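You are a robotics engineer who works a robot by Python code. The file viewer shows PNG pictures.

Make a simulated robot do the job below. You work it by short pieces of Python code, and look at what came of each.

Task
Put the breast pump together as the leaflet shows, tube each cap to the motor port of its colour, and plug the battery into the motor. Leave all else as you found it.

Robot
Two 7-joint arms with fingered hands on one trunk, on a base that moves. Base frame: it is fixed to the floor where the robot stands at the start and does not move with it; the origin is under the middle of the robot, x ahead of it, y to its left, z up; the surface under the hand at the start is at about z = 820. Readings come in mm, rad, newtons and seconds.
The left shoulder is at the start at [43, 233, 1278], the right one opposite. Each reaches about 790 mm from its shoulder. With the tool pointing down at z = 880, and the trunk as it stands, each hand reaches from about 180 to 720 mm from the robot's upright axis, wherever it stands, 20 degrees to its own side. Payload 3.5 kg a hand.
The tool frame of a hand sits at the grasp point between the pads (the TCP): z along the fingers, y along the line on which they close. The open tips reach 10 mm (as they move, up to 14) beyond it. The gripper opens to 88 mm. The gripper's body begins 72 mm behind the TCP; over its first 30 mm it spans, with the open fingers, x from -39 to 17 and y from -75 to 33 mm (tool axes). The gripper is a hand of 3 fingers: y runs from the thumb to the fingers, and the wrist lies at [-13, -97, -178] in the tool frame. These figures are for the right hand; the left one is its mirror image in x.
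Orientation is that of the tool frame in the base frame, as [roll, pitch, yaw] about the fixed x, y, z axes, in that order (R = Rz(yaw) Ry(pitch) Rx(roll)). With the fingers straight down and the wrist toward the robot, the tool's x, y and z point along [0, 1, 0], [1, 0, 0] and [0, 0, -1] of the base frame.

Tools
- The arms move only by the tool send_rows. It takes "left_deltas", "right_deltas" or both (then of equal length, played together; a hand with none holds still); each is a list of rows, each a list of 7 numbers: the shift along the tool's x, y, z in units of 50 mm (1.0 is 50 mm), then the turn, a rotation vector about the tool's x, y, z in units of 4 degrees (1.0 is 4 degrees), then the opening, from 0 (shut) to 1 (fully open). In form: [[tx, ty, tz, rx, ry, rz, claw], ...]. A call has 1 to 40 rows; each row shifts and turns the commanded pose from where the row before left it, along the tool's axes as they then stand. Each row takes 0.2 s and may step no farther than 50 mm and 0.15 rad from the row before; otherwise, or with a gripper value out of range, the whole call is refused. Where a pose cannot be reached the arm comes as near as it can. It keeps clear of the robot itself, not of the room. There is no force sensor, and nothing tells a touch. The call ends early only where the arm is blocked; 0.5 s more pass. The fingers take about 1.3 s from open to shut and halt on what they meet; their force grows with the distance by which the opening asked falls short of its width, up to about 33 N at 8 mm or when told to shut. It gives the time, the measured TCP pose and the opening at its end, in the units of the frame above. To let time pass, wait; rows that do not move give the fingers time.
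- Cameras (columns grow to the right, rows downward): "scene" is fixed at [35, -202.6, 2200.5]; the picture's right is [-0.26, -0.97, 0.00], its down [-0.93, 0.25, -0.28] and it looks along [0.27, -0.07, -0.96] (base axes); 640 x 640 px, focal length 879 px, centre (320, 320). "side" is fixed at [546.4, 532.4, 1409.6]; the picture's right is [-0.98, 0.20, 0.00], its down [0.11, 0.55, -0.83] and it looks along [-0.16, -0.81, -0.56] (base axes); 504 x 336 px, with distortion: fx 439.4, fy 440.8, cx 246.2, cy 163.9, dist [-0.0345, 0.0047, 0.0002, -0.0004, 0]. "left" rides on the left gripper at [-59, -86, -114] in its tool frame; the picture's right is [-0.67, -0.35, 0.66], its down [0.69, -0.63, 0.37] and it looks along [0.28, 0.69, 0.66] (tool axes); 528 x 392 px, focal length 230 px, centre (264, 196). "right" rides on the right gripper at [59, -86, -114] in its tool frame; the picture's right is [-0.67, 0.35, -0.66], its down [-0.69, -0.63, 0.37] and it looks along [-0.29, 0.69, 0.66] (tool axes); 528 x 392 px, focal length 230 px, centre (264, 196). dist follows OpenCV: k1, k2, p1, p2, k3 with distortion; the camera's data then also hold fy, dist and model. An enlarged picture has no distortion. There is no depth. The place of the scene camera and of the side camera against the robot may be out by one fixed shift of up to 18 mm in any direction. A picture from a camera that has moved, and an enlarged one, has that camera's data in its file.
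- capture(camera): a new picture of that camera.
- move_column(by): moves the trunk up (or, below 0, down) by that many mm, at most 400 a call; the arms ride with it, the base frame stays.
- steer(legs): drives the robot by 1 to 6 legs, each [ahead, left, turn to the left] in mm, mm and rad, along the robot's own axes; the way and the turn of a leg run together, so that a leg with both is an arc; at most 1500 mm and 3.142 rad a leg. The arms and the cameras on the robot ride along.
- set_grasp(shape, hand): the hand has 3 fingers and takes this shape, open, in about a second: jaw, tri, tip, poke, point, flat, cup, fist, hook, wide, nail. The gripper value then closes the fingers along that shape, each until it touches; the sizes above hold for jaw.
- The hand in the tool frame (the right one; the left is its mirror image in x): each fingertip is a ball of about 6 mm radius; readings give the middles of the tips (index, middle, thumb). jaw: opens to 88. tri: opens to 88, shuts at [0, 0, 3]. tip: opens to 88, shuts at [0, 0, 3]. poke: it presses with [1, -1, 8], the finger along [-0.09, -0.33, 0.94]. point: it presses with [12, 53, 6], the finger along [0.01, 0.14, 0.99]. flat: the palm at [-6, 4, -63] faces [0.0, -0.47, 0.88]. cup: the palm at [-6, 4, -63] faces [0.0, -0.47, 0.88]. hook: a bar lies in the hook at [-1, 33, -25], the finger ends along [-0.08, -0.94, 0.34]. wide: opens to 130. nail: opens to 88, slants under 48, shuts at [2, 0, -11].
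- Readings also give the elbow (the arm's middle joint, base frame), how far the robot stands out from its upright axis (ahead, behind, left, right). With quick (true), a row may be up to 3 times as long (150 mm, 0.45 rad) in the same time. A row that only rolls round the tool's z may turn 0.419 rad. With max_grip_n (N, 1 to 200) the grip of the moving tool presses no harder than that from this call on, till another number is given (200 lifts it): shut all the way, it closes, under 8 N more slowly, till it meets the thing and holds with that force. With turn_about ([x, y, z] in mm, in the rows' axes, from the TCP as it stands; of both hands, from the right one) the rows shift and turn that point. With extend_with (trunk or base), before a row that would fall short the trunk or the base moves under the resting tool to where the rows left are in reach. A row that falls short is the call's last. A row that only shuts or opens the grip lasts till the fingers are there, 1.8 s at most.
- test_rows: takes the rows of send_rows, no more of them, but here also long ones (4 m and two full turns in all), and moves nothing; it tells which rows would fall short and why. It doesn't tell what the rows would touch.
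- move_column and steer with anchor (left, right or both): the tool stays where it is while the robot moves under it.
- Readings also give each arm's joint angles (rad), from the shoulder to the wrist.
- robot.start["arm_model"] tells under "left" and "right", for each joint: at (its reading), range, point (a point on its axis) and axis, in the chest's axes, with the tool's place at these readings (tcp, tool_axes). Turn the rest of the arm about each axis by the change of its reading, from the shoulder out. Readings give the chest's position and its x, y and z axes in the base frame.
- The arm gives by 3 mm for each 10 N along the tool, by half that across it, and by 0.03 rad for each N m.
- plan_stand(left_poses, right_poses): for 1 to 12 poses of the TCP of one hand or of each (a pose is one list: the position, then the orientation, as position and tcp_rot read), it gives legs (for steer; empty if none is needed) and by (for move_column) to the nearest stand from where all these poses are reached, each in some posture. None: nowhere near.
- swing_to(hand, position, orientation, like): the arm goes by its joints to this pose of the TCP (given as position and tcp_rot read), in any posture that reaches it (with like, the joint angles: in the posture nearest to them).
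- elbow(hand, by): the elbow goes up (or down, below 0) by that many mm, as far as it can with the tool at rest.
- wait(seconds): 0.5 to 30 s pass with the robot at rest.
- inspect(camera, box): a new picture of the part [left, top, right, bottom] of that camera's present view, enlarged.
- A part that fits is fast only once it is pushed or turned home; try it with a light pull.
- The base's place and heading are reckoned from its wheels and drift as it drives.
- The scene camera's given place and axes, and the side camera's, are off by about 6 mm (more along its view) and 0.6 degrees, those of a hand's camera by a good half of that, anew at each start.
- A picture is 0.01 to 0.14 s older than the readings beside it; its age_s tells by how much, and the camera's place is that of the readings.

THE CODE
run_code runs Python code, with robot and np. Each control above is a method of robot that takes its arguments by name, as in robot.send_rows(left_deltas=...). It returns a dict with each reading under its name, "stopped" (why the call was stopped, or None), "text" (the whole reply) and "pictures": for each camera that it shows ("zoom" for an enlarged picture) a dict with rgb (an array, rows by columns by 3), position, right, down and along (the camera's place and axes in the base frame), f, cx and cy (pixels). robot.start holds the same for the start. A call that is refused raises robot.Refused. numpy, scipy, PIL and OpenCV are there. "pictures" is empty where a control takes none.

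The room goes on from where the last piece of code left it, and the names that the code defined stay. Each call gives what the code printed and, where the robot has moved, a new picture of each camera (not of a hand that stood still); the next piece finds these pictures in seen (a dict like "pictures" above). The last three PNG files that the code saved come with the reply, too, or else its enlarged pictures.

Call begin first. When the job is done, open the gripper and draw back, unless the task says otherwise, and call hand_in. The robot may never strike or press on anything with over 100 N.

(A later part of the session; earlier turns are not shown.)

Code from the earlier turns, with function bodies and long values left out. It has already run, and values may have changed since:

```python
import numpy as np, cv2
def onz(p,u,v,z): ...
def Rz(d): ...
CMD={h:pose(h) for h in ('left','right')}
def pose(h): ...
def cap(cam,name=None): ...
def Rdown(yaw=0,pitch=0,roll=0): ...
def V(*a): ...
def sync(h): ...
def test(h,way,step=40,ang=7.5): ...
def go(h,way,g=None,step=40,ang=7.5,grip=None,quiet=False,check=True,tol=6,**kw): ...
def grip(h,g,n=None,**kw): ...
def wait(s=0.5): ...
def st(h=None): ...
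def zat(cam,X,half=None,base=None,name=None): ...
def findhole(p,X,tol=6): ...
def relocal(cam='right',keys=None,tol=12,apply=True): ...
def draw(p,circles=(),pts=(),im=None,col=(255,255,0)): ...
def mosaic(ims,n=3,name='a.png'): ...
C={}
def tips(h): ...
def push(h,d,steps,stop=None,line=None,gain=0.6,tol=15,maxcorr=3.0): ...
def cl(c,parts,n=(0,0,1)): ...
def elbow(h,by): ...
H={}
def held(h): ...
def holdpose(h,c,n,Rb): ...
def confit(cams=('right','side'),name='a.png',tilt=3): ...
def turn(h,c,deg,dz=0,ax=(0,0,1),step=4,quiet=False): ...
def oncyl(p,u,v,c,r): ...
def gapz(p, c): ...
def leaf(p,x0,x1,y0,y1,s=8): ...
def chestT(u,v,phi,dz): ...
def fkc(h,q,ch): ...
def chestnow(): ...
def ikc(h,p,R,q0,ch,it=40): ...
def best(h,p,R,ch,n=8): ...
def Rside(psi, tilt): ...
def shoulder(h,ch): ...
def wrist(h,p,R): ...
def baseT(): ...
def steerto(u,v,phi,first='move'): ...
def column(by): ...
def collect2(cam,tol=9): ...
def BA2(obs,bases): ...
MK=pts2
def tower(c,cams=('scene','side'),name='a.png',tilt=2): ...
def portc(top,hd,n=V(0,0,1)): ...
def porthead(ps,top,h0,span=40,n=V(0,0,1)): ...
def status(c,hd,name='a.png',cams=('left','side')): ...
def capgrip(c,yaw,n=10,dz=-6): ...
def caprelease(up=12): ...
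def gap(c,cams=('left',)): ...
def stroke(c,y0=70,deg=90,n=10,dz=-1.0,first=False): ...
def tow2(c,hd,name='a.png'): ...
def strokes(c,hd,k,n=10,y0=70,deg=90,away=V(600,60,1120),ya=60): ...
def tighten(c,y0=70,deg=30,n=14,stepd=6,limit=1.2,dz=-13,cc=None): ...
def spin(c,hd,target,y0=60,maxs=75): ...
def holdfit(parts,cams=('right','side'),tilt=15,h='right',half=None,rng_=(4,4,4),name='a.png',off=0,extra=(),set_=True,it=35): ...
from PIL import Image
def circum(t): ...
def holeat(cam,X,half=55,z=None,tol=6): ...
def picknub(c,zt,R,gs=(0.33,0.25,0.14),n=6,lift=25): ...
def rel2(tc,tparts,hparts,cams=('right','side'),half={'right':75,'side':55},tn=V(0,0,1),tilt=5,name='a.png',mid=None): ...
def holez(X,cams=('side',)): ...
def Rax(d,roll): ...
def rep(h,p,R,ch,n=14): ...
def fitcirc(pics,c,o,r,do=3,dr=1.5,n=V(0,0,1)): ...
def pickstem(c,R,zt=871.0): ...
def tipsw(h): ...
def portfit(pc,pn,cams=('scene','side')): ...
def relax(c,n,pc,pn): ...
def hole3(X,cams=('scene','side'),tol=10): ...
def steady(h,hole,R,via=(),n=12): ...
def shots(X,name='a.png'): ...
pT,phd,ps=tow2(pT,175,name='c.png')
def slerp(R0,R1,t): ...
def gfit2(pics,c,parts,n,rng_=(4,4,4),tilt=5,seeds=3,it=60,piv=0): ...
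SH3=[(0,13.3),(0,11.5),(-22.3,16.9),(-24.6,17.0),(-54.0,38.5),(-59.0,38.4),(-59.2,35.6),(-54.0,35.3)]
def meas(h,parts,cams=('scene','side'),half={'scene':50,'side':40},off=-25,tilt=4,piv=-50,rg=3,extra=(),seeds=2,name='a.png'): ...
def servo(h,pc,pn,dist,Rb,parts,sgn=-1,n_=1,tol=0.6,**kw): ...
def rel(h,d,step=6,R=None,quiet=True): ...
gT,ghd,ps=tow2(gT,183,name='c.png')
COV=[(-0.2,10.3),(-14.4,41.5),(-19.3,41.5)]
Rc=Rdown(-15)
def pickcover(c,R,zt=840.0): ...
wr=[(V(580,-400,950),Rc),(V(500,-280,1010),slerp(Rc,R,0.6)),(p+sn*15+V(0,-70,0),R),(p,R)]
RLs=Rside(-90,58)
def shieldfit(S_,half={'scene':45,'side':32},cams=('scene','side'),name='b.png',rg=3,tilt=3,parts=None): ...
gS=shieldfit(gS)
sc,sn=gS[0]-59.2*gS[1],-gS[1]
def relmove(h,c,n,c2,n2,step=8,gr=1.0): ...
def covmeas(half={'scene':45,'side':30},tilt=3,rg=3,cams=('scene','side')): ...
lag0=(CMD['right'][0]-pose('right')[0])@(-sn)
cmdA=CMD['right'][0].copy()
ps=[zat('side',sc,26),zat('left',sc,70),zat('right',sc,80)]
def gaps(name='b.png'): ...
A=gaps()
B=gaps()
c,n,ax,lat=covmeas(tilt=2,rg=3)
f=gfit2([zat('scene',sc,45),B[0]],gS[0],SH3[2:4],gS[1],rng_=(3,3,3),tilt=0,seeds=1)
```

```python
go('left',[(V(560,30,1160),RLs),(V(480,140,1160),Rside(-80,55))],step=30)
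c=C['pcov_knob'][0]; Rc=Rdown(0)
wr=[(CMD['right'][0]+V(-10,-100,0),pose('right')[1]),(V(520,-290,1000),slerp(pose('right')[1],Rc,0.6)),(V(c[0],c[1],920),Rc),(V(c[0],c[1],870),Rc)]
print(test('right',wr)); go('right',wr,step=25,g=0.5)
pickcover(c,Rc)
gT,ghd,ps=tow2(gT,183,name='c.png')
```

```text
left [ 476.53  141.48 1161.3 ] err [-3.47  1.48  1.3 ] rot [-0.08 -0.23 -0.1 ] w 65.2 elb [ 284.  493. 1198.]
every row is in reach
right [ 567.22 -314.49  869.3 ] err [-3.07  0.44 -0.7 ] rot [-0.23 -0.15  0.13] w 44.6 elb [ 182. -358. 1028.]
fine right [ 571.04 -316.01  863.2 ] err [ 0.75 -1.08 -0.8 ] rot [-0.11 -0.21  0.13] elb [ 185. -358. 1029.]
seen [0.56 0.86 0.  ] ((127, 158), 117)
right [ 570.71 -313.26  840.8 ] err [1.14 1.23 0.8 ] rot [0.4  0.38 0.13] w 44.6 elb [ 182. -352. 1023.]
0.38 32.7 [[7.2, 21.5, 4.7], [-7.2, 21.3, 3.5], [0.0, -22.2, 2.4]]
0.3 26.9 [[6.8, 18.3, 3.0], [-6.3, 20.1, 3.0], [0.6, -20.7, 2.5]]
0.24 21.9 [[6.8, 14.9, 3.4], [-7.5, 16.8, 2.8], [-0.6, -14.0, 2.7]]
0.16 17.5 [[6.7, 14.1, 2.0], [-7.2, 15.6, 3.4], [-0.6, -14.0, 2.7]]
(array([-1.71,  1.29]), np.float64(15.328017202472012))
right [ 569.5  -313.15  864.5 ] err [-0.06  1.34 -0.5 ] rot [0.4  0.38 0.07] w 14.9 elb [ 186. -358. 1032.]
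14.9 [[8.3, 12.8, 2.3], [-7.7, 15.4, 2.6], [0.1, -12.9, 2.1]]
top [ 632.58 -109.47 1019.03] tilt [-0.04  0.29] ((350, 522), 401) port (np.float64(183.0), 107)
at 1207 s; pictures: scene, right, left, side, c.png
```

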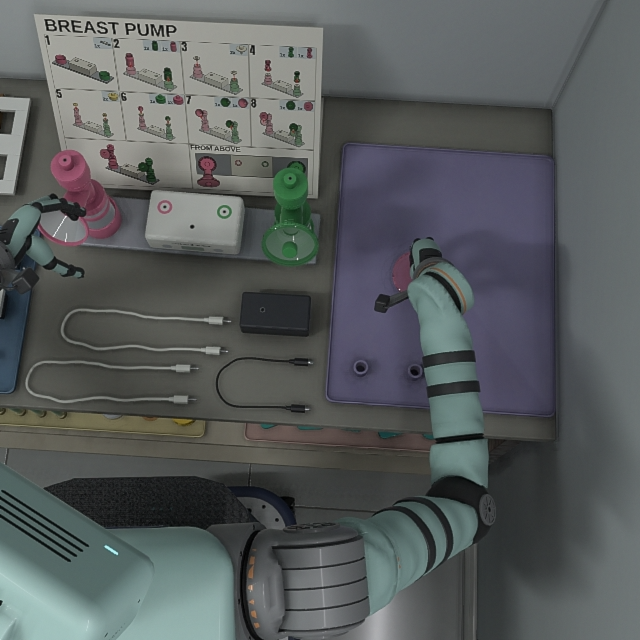

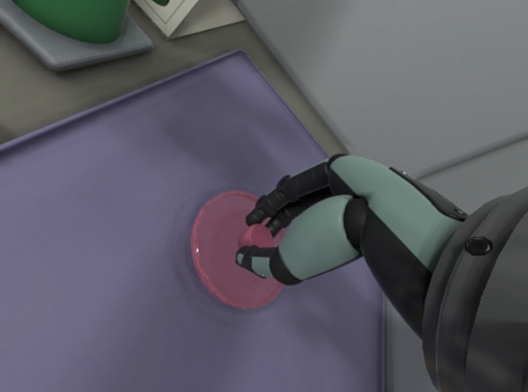

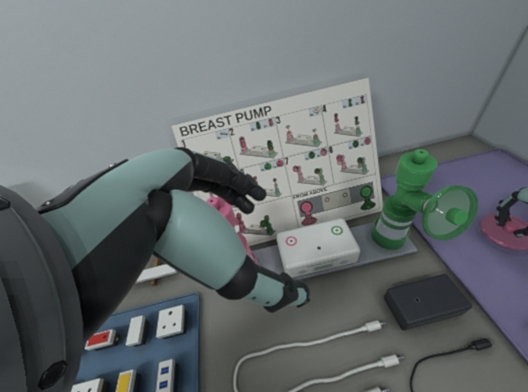

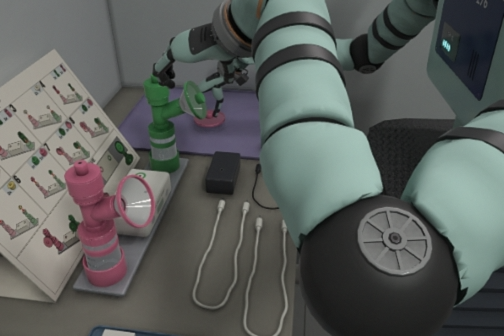

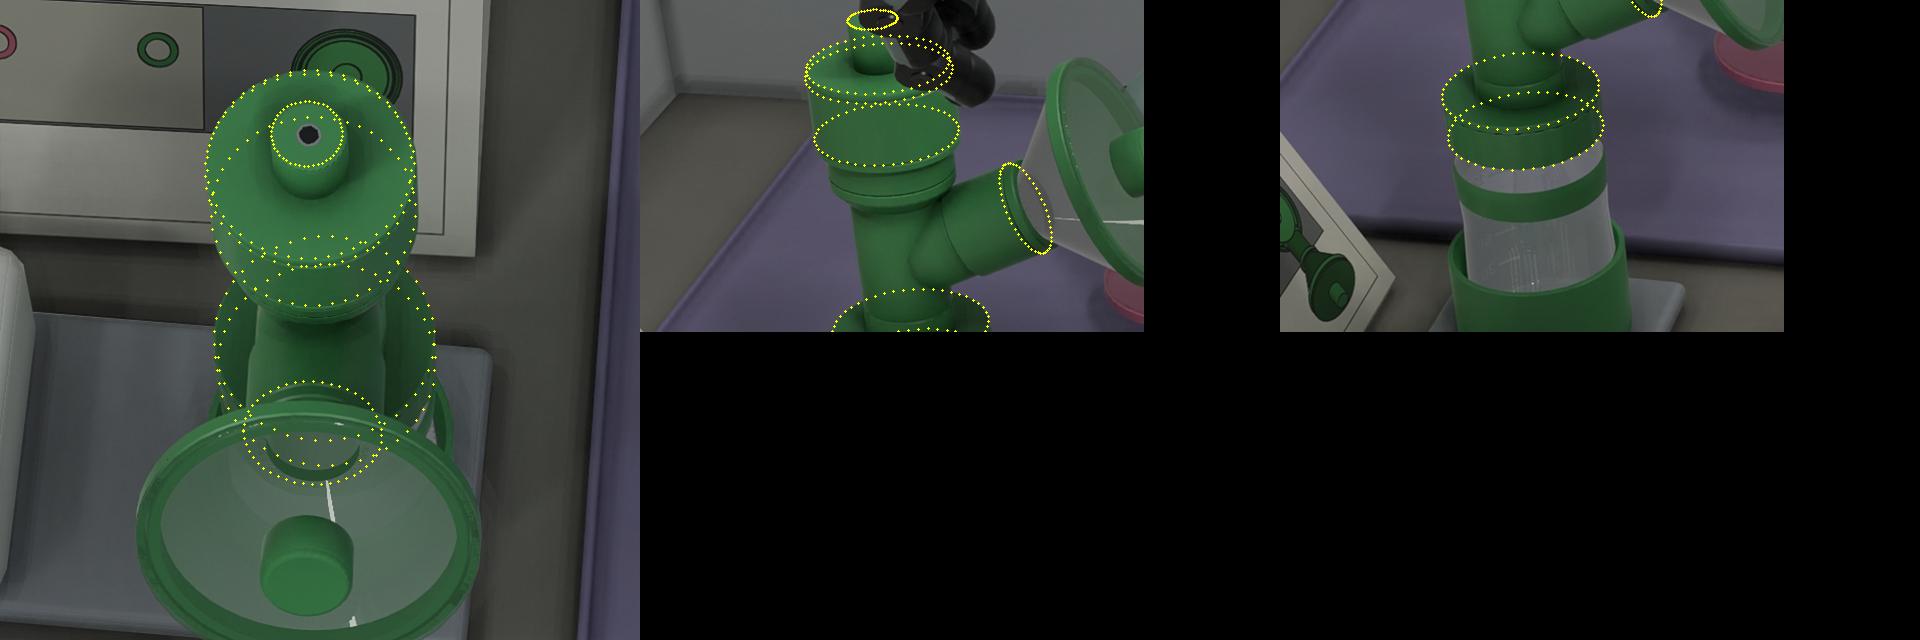

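```python
pc,pn=portc(pT,175.5); P=pc+pn*55
for stand in ((0,140,12,0),(10,200,8,0),(20,230,0,0)):
    ch=chestT(*stand); print(stand)
    print('   right',' | '.join('%d:%s'%(r,rep('right',P,Rax(-pn,r),ch)) for r in (0,20,45,70)))
    print('   steadyL',' | '.join('%d:%s'%(y,rep('left',pT+V(0,0,29),Rdown(y),ch)) for y in (-10,-30,-45,-60)))
```

```text
(0, 140, 12, 0)
   right 0:m0.60 el[ 270  -60 1020] | 20:m0.74 el[ 290  -90 1040] | 45:m0.79 el[ 280 -120 1030] | 70:m0.71 el[ 250 -120 1010]
   steadyL -10:m0.57 el[ 290  360 1290] | -30:m0.51 el[ 290  370 1260] | -45:   --    | -60:   --   
(10, 200, 8, 0)
   right 0:m0.74 el[ 280  -60 1030] | 20:m0.78 el[ 340  -80 1110] | 45:m0.68 el[200 -90 990] | 70:m0.61 el[180 -70 980]
   steadyL -10:m0.34 el[ 300  380 1180] | -30:m0.62 el[ 320  420 1270] | -45:m0.49 el[ 320  410 1250] | -60:   --   
(20, 230, 0, 0)
   right 0:m0.68 el[ 240  -50 1020] | 20:m0.81 el[ 250  -80 1030] | 45:m0.71 el[ 200  -90 1010] | 70:m0.65 el[180 -60 990]
   steadyL -10:m0.71 el[ 360  460 1210] | -30:m0.79 el[ 360  480 1230] | -45:m0.84 el[ 360  470 1280] | -60:m0.70 el[ 360  450 1290]
at 1207 s; pictures: none, as the robot has not moved
```

```python
wr=[(V(540,-300,960),Rdown(0)),(V(450,-230,1060),Rdown(10)),(V(440,-130,1080),Rdown(15))]
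print(test('right',wr)); go('right',wr,step=25)
wl=[(V(470,200,1150),Rdown(-30))]
print(test('left',wl)); go('left',wl,step=25)
steerto(15,215,5); wait(1.0)
keys=['pp','gp','mj','bj']
p=cap('scene')
for k in keys:
    q=zat('scene',MK[k],20,base=p); h=findhole(q,MK[k],8); print(k,None if h is None else onz(q,h[0],h[1],MK[k][2])-MK[k])
relocal('right',tol=16,apply=False); relocal('left',tol=16,apply=False)
```

```text
every row is in reach
right [ 442.14 -130.81 1082.6 ] err [ 2.14 -0.81  2.6 ] rot [ 0.19  0.38 -0.26] w 14.6 elb [ 257. -401. 1124.]
every row is in reach
left [ 469.47  202.16 1151.3 ] err [-0.53  2.16  1.3 ] rot [ 0.07  0.13 -0.3 ] w 65.2 elb [ 278.  507. 1239.]
base (array([ 16.52, 216.27,   0.  ]), np.float64(4.5854374983459465)) [492.0, 261.0, 505.0, 544.0]
left [ 439.56  363.12 1149.5 ] x [ 0.51  0.86 -0.  ] y [ 0.86 -0.51 -0.  ] z [-0. -0. -1.] w 65.2 J [ 1.17  1.01 -0.75  2.15  1.72 -1.67  1.2 ] el [ 250.  672. 1240.]
right [ 410.9    34.24 1083.  ] x [-0.26  0.97  0.  ] y [0.97 0.26 0.  ] z [ 0.  0. -1.] w 14.7 J [ 0.52  0.98 -0.28  2.46  1.59 -2.1   1.57] el [ 220. -238. 1120.]
pp [-0.07  0.13  0.  ]
gp [-0.08  0.13  0.  ]
mj [-0.06  0.13  0.  ]
bj [-0.01  0.05  0.  ]
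pp [ 1.58 -4.53  0.  ]
fix deg 0.0 t [-1.58  4.53  0.  ] res [0.]
pp [ 0.89 -4.76  0.  ]
gp [ 0.43 -4.73  0.  ]
bj [ 0.01 -3.85  0.  ]
mj [ 0.62 -4.54  0.  ]
fix deg 0.3111997703268524 t [-0.39  1.19  0.  ] res [0.04 0.05 0.03 0.04]
at 1216 s; pictures: scene, right, left, side, 2846_zoom.png, 2847_zoom.png, 2848_zoom.png
```

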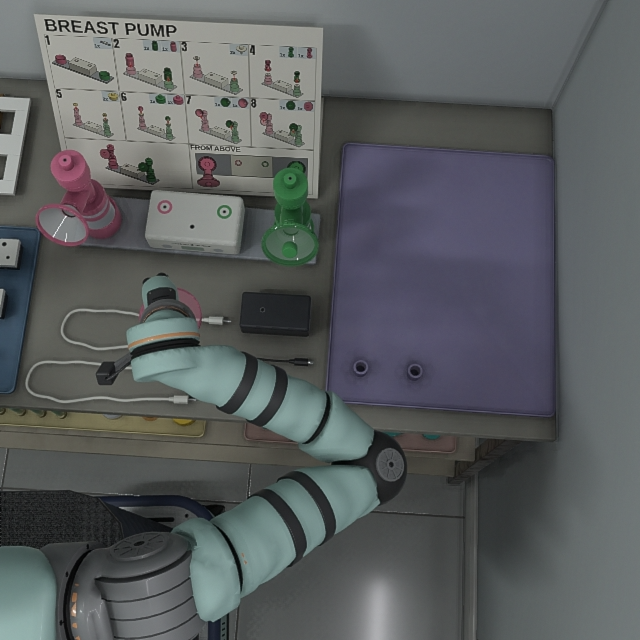

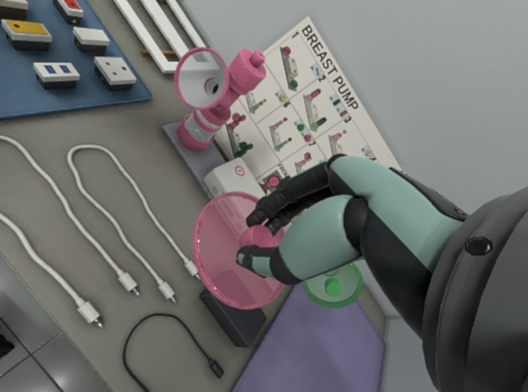

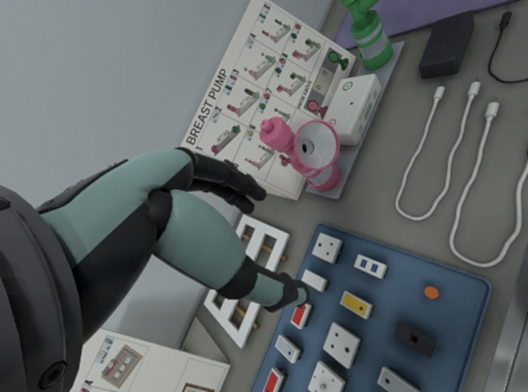

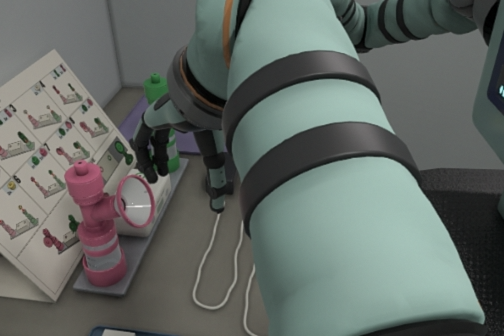

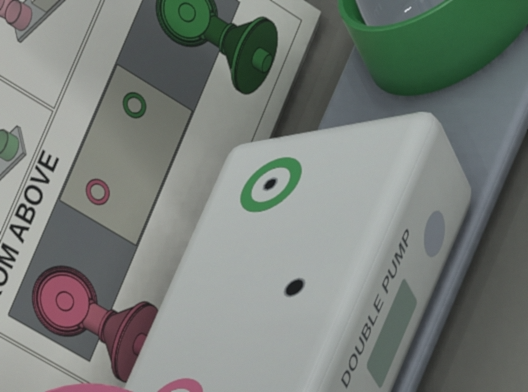

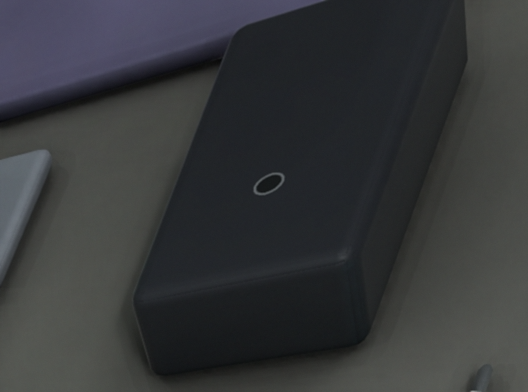

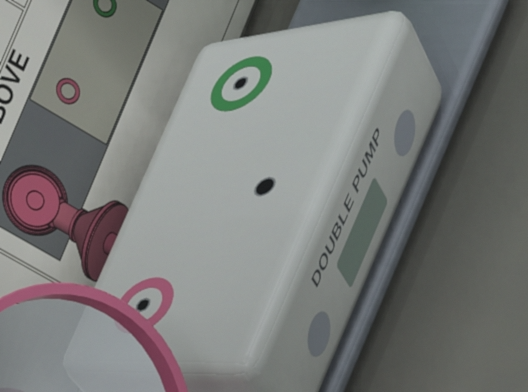

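```python
relocal('left',tol=16); sync('left'); sync('right')
h0=hole3(pT+V(0,0,35.2)); print('hole',h0)
pc,pn=portc(pT,175.5)
pS=shieldfit((pc-pn*22.3,-pn),half={'scene':45,'side':48})
sc,sn=pS[0]-59.2*pS[1],-pS[1]
H['right']=(V(1,1.5,-2.5),V(0,0,-1))
RRi=Rax(-sn,20)
p,R=holdpose('right',sc+sn*(19.3+35),sn,RRi)
wr=[(V(450,120,1060),slerp(pose('right')[1],R,0.7)),(p+sn*20,R),(p,R)]
print(test('right',wr)); go('right',wr,step=25,ang=6); st('right')
steady('left',h0,Rdown(-30),via=[(V(560,290,1140),Rdown(-30))],n=13)
st('left')
pS=shieldfit(pS,half={'scene':45,'side':48})
```

```text
pp [ 0.88 -4.73  0.  ]
gp [ 0.4  -4.72  0.  ]
bj [ 0.02 -3.87  0.  ]
mj [ 0.6  -4.54  0.  ]
fix deg 0.3007640963522647 t [-0.38  1.3   0.  ] res [0.02 0.03 0.04 0.04]
hole [ 639.25  211.19 1053.73]
  scores [493, 493] spread [0. 0.]
shield rim [ 558.44  218.01 1001.13] moved [-0.39  0.41  0.1 ] n [ 51.49  -4.78 -24.68]
right hand would fall short: row 2, 3, 4, 5, 6, 7 (row 2: joint 4 at its end (1 is at the shoulder); short by 6.0 mm and 0.052 rad; another posture of the arm reaches the last pose; with extend_with the robot looks for a place from which the rows are in reach)
Traceback (most recent call last):
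  File "code191", line 10, in <module>
    print(test('right',wr)); go('right',wr,step=25,ang=6); st('right')
                             ~~^^^^^^^^^^^^^^^^^^^^^^^^^^
Halt: right hand would fall short: row 2, 3, 4, 5, 6, 7 (row 2: joint 4 at its end (1 is at the shoulder); short by 4.0 mm and 0.035 rad; another posture of the arm reaches the last pose; with extend_with the robot looks for a place from which the rows are in reach)
at 1216 s; pictures: scene, side, b.png
```

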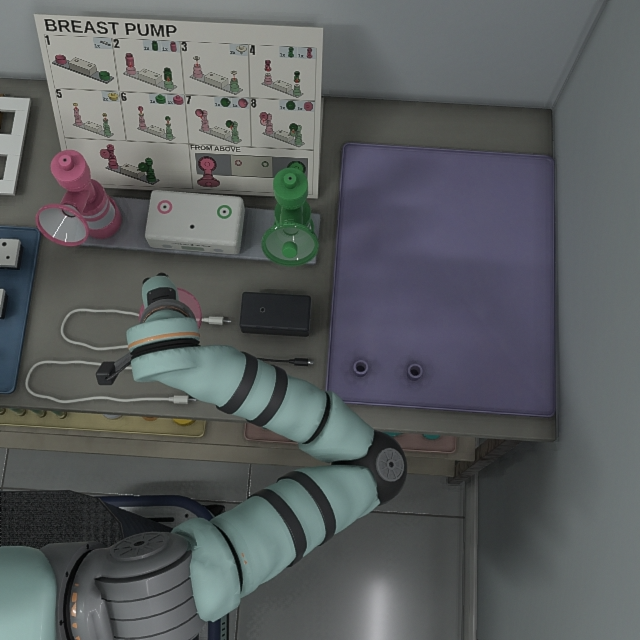

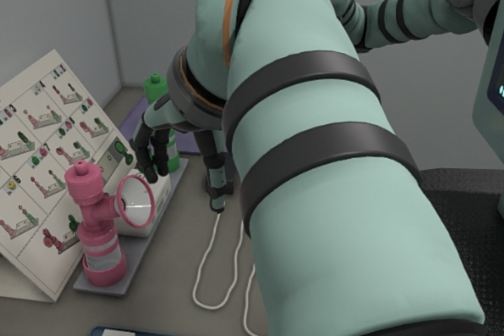

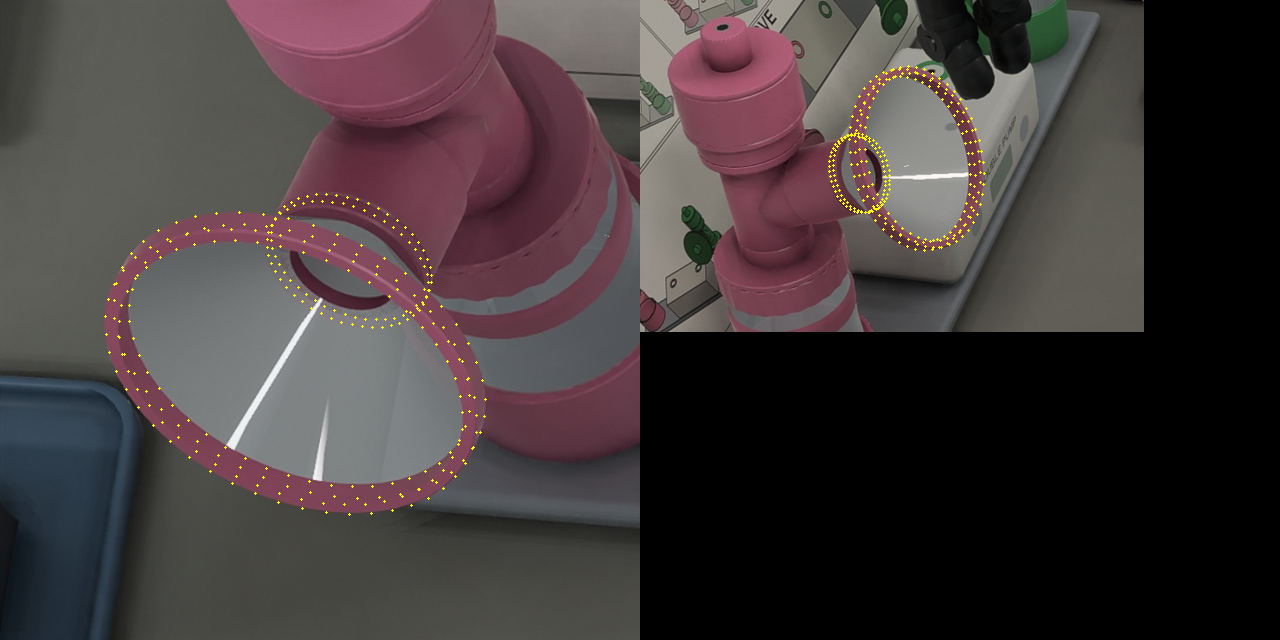

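```python
steady('left',h0,Rdown(-30),via=[(V(560,290,1140),Rdown(-30))],n=13)
st('left')
wr=[(V(460,100,1020),Rdown(15)),(V(480,160,1020),slerp(Rdown(15),R,0.7)),(p+sn*10,R),(p,R)]
print(test('right',wr)); go('right',wr,step=25,ang=6); st('right')
pS=shieldfit(pS,half={'scene':45,'side':48})
sc,sn=pS[0]-59.2*pS[1],-pS[1]
f=meas('right',COV,half={'scene':50,'side':50},off=-15,tilt=8,piv=-15,rg=5,extra=[(sc,38.4,sn)],seeds=3)
relax(f[0]-19.3*f[1],-f[1],sc,sn)
```

```text
every row is in reach
left [ 637.36  213.6  1077.4 ] err [-0.85  1.81  1.27] rot [ 0.07  0.13 -0.05] w 37.4 elb [ 332.  453. 1221.]
fine left [ 638.92  211.61 1072.8 ] err [ 0.71 -0.18 -0.33] rot [ 0.1   0.18 -0.05] elb [ 335.  449. 1220.]
hand sees hole [-1.04  0.94  0.  ]
fine left [ 638.82  212.21 1049.2 ] err [ 1.12 -0.05  1.07] rot [ 0.15 -0.19 -0.05] elb [ 333.  453. 1208.]
12.8 [[-7.4, 12.5, 3.0], [7.4, 11.3, 2.6], [0.6, -11.6, 2.3]]
left [ 639.55  211.94 1047.3 ] x [0.5  0.87 0.  ] y [ 0.87 -0.5   0.  ] z [ 0.  0. -1.] w 12.8 J [ 1.38  0.21 -0.91  0.89  1.32 -1.24  0.61] el [ 329.  452. 1205.]
every row is in reach
right [ 511.12  220.21 1022.7 ] err [-0.18 -0.71  0.23] rot [-0.14  0.28 -0.12] w 17.1 elb [ 252.  -89. 1031.]
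right [ 511.12  220.21 1022.7 ] x [-0.06  0.95 -0.31] y [0.44 0.3  0.85] z [ 0.9  -0.09 -0.43] w 17.1 J [ 0.62  0.45 -1.17  1.87 -0.56 -1.58  1.7 ] el [ 252.  -89. 1031.]
  scores [317, 317] spread [0.  0.1]
shield rim [561.2  221.09 998.17] moved [ 2.76  3.09 -2.95] n [ 52.08  -6.01 -23.12]
  scores [203, 202, 202] spread [0. 0. 0.]
  d [ 1.01 -5.71  1.23]
in hand [-4.85  1.24 -1.64] [-0.05  0.   -1.  ]
  axial 37.6  left -9.5 up 4.3 | angle left 3.6 up -3.2
at 1230 s; pictures: scene, right, left, side, b.png, a.png
```

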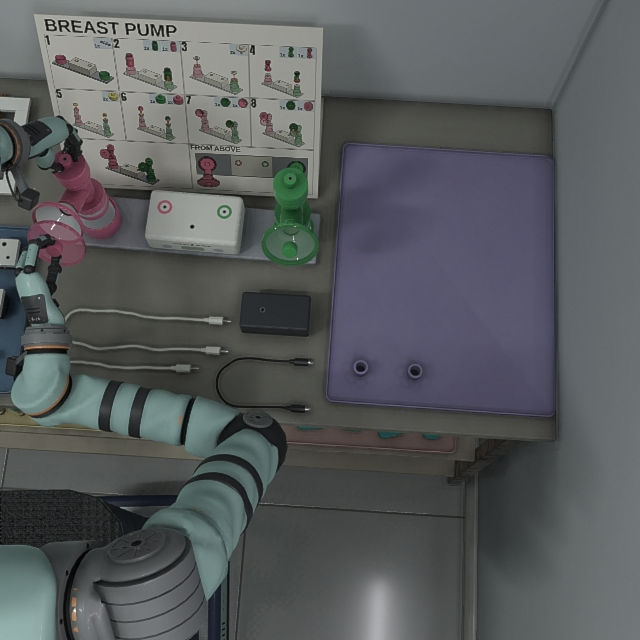

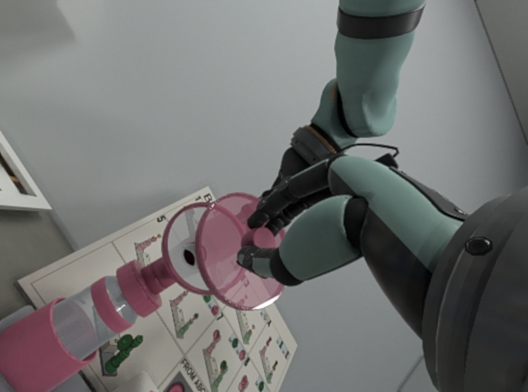

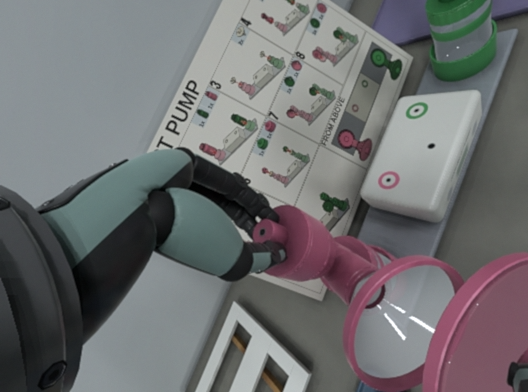

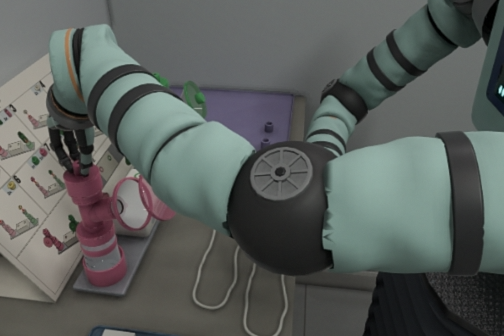

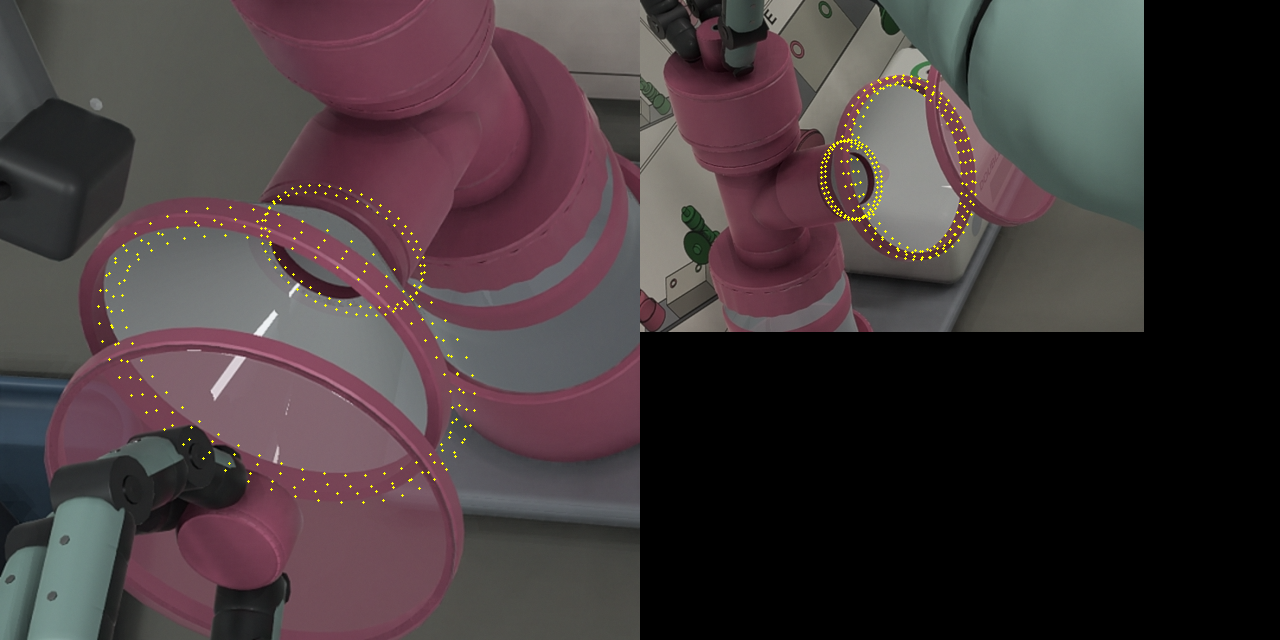

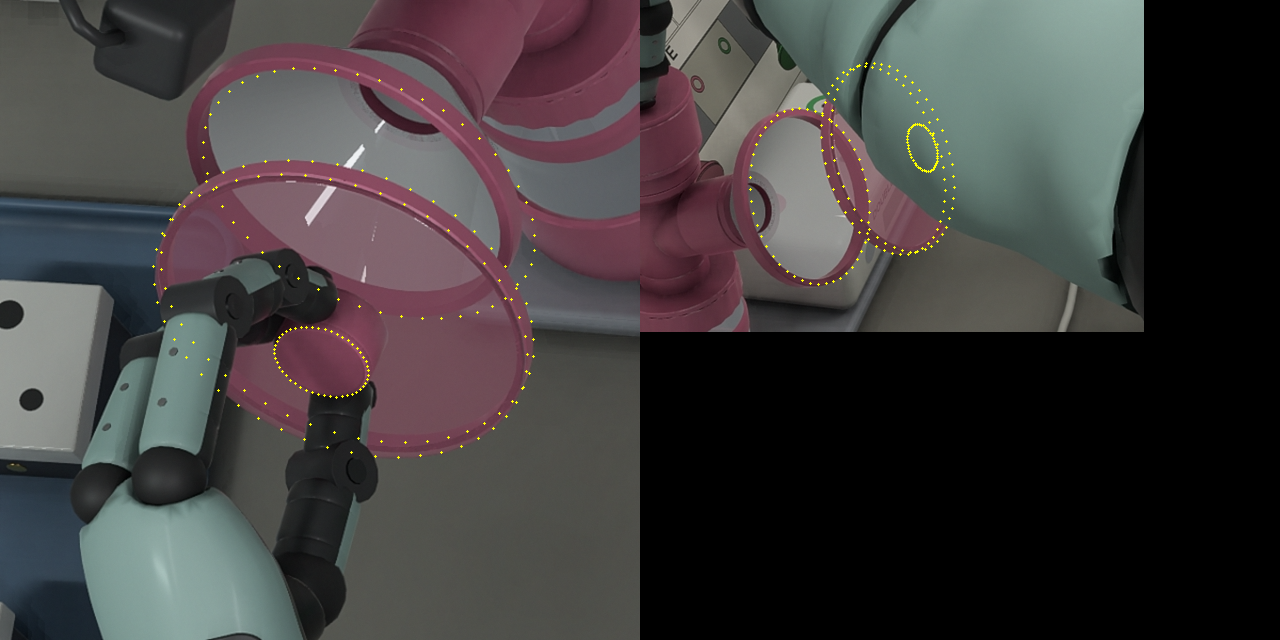

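```python
pc,pn=portc(pT+V(0.5,0.5,0),170)
pS=shieldfit((pc-pn*22.3,-pn),half={'scene':45,'side':48},rg=5,tilt=4)
print('heading',np.degrees(np.arctan2(-pS[1][1],-pS[1][0])),'elev',np.degrees(np.arcsin(-pS[1][2])))
print(tips('right'))
q=zat('right',held('right')[0],45); Image.fromarray(q['rgb']).resize((1056,784),Image.BICUBIC).save('c.png')
```

```text
scores [430, 430] spread [0.  0.1]
shield rim [ 561.    224.9  1001.01] moved [ 0.69 -0.82 -0.02] n [ 51.13  -9.27 -24.14]
heading 169.72297224745247 elev 24.91431548190391
[[  5.9  11.6   3.1]
 [ -7.8  15.    3.1]
 [  0.1 -12.9   2.1]]
at 1230 s; pictures: b.png, c.png
```

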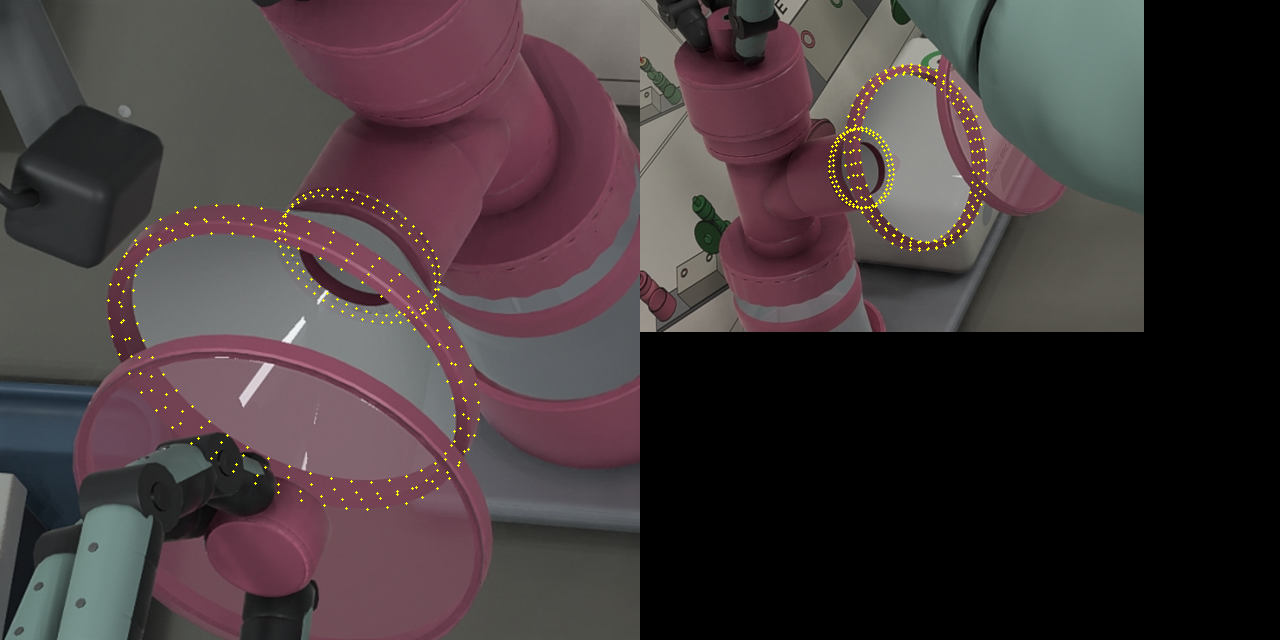

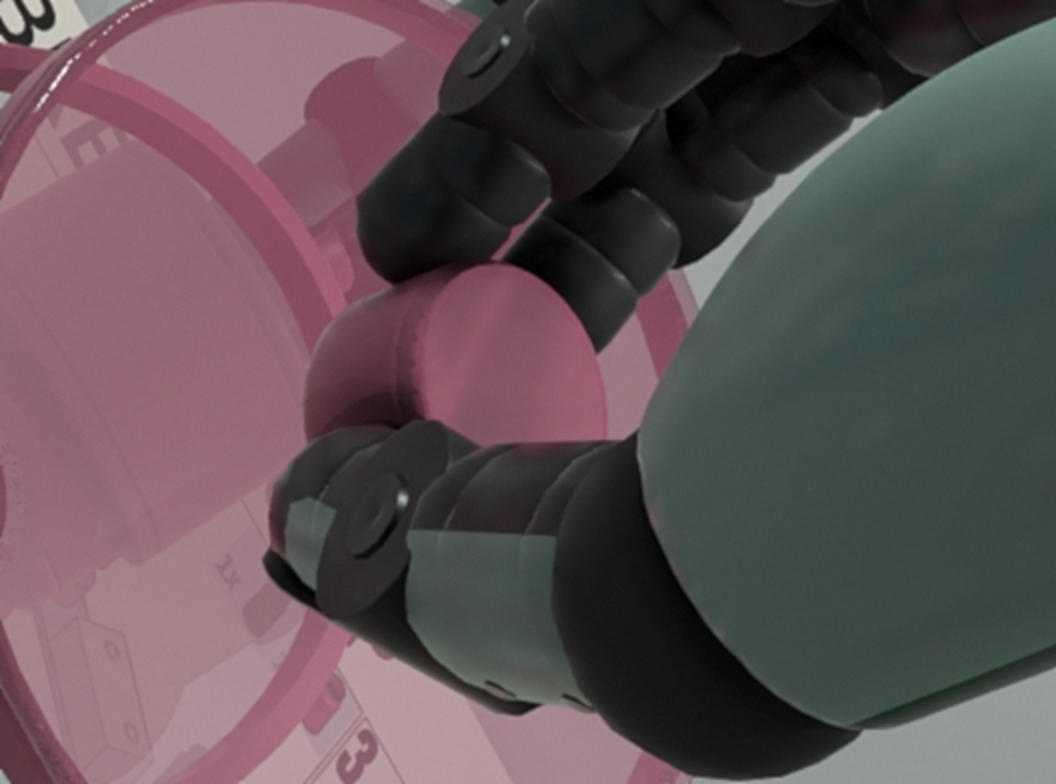

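```python
def spinhand(h,c,deg):
    p,R=CMD[h]; c=V(c[0],c[1],p[2]); A=Rz(deg); go(h,(c+A@(p-c),A@R),ang=3,check=False,quiet=True)
spinhand('left',pose('left')[0]+pose('left')[1]@V(0,1,0),8.5)
pc,pn=portc(pT+V(0.5,0.5,0),178)
try: elbow('left',60)
except Exception as e: print(e)
pS=shieldfit((pc-pn*22.3,-pn),half={'scene':45,'side':48},rg=5,tilt=4)
print('heading',np.degrees(np.arctan2(-pS[1][1],-pS[1][0])),'elev',np.degrees(np.arcsin(-pS[1][2])))
sc,sn=pS[0]-59.2*pS[1],-pS[1]
c,n,ax,lat=covmeas(half={'scene':45,'side':45},tilt=4,rg=3)
```

```text
left [ 639.39  212.09 1048.1 ] x [0.37 0.93 0.  ] y [ 0.93 -0.37 -0.  ] z [-0.  0. -1.] w 12.3 J [ 1.6   0.3  -1.44  0.92  1.57 -1.02  0.9 ] el [ 341.  451. 1268.]
  scores [432, 432] spread [0.  0.1]
shield rim [ 560.24  214.71 1001.08] moved [1.1  0.1  0.05] n [ 51.76  -2.88 -24.42]
heading 176.81069254375564 elev 25.225988717459376
  scores [266, 266] spread [0. 0.]
  d [-1.   -0.46  0.59]
in hand [-5.42  1.17 -2.75] [-0.    0.02 -1.  ]
  axial 37.2  left -2.4 up 1.0 | angle left -2.4 up -1.0
at 1233 s; pictures: scene, left, side, b.png, a.png
```

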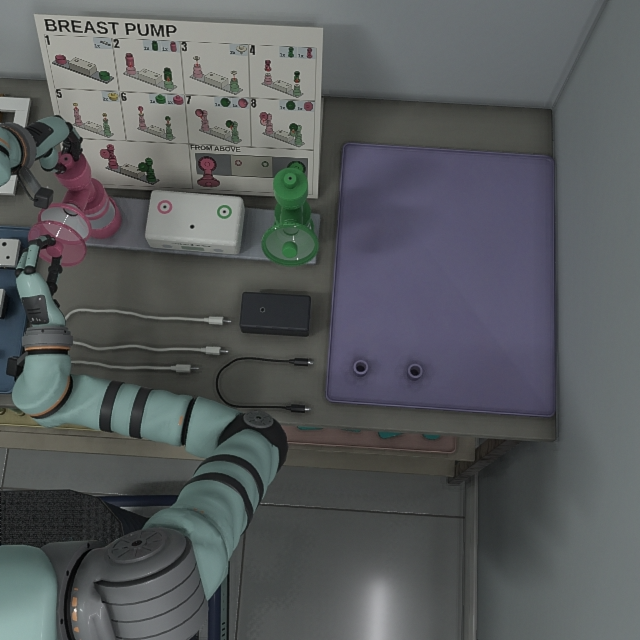

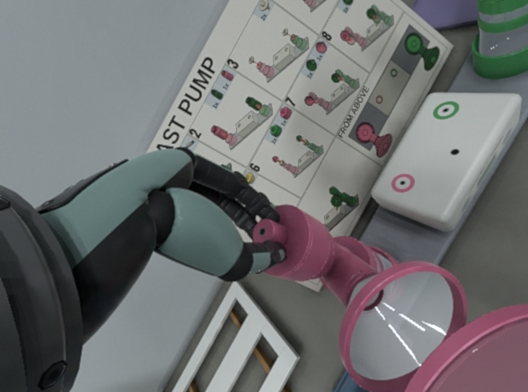

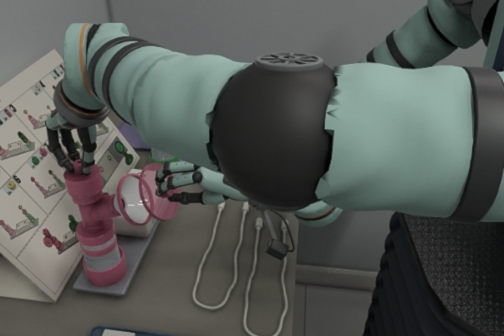

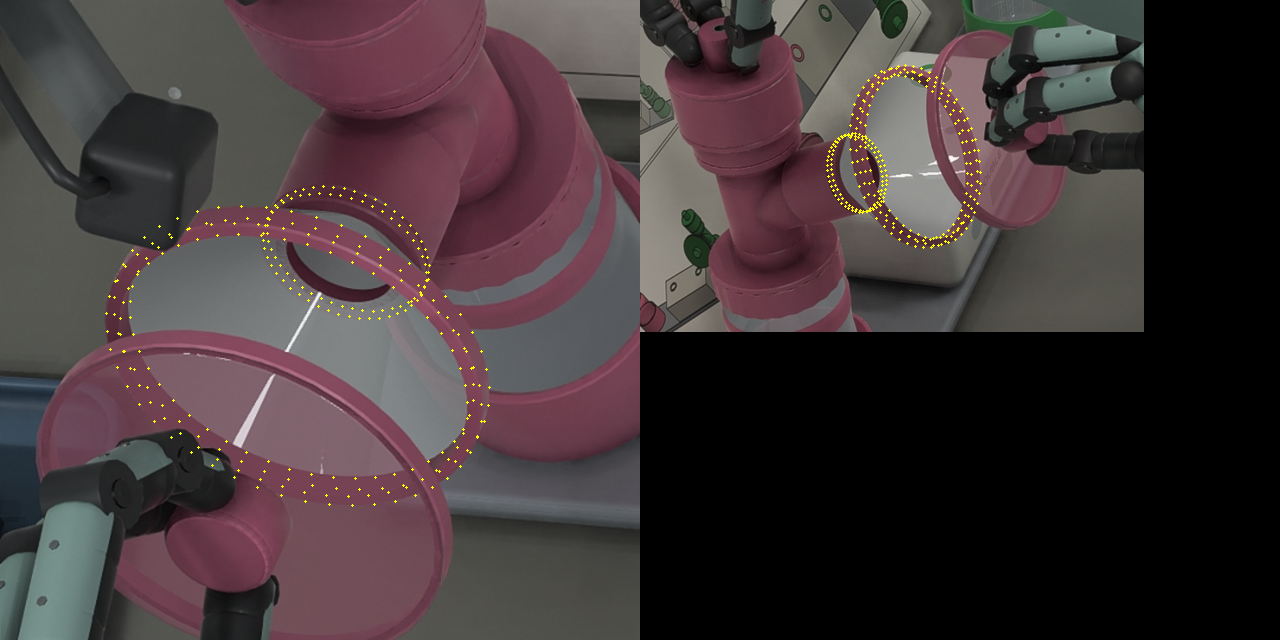

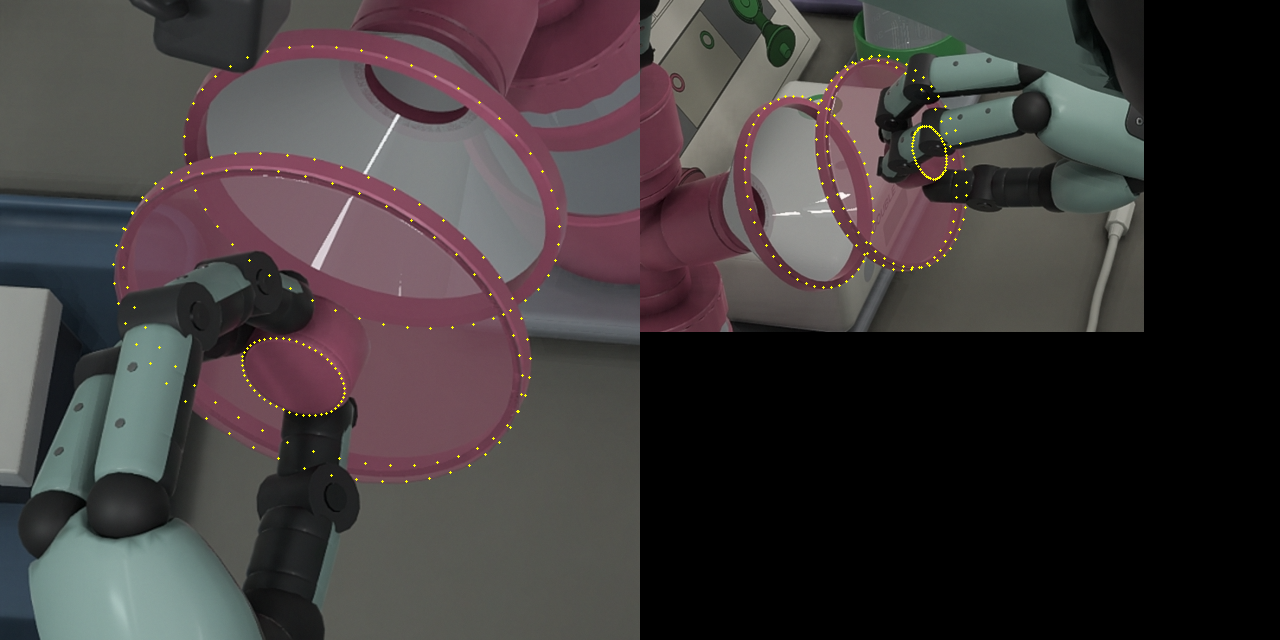

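```python
hf={'scene':45,'side':42}
for dist in (16,8):
    relmove('right',c,n,sc+sn*(19.3+dist),sn)
    c,n,ax,lat=covmeas(half=hf)
rel('right',-lat-sn*(ax-3.5))
c,n,ax,lat=covmeas(half=hf,tilt=2,rg=2)
if np.linalg.norm(lat)>0.6:
    rel('right',-lat*0.9); c,n,ax,lat=covmeas(half=hf,tilt=2,rg=2)
```

```text
scores [258, 255] spread [0.  0.5]
  d [ 0.35 -0.22 -0.14]
in hand [-5.63  1.13 -2.36] [ 0.   -0.01 -1.  ]
  axial 15.1  left 1.0 up 0.4 | angle left 0.7 up 1.3
  scores [267, 262] spread [0.  0.7]
  d [0.18 0.73 0.36]
in hand [-5.05  1.73 -2.4 ] [-0.   -0.01 -1.  ]
  axial 8.3  left 0.7 up -0.8 | angle left 0.2 up 0.2
  scores [254, 251] spread [0.  0.8]
  d [-0.55  0.25  1.4 ]
in hand [-5.18  2.76 -3.51] [ 0.    0.02 -1.  ]
  axial 4.1  left -0.2 up 1.0 | angle left -0.7 up -1.5
  scores [253, 253] spread [0.  0.8]
  d [ 1.04 -0.35 -0.93]
in hand [-5.33  2.31 -2.16] [ 0.    0.02 -1.  ]
  axial 4.2  left 0.5 up -0.6 | angle left -0.6 up -1.6
at 1236 s; pictures: scene, right, side, a.png
```

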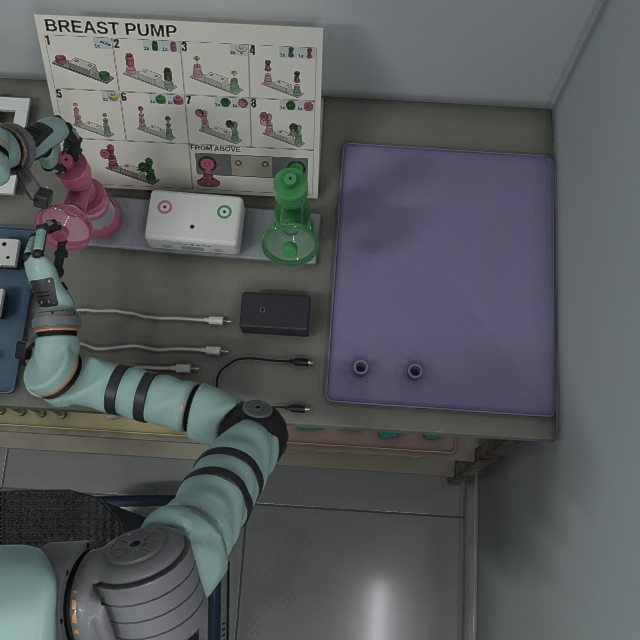

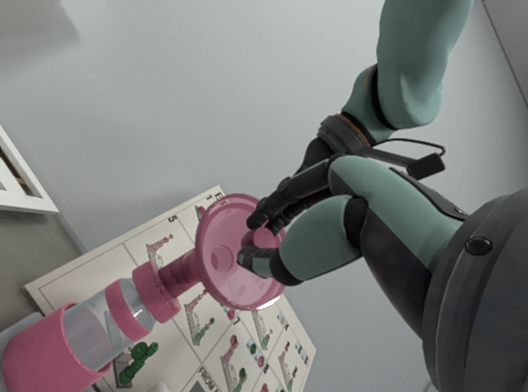

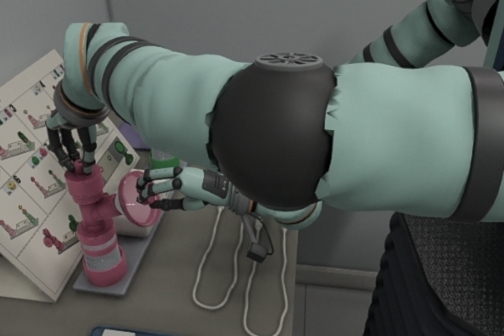

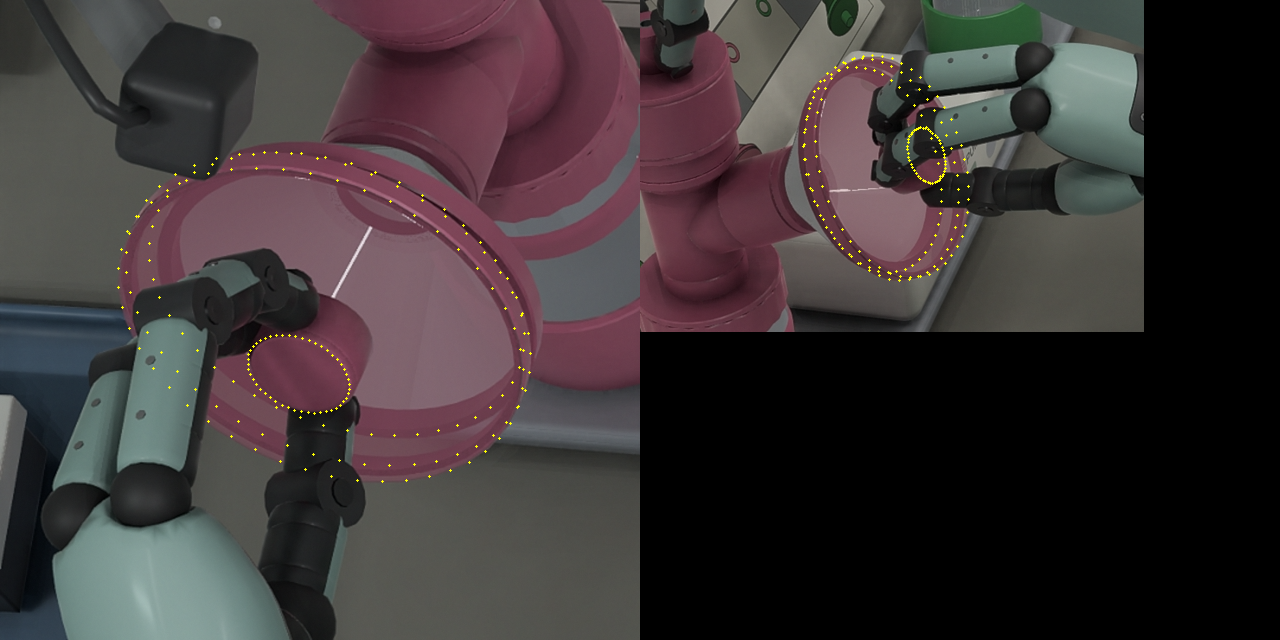

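```python
pS2=shieldfit(pS,half={'scene':45,'side':48,'left':80},cams=('scene','side'),rg=4,tilt=4)
print('heading',np.degrees(np.arctan2(-pS2[1][1],-pS2[1][0])))
ps=[zat('left',sc,100),zat('right',sc,85)]
mosaic([draw(q,cl(pS2[0],SH3[4:],pS2[1])) for q in ps],3,'c.png')
```

```text
scores [347, 343] spread [0.  1.2]
shield rim [ 559.47  212.86 1000.23] moved [-0.77 -1.85 -0.86] n [ 52.22  -0.53 -23.58]
heading 179.42324619469863
at 1236 s; pictures: b.png, c.png
```

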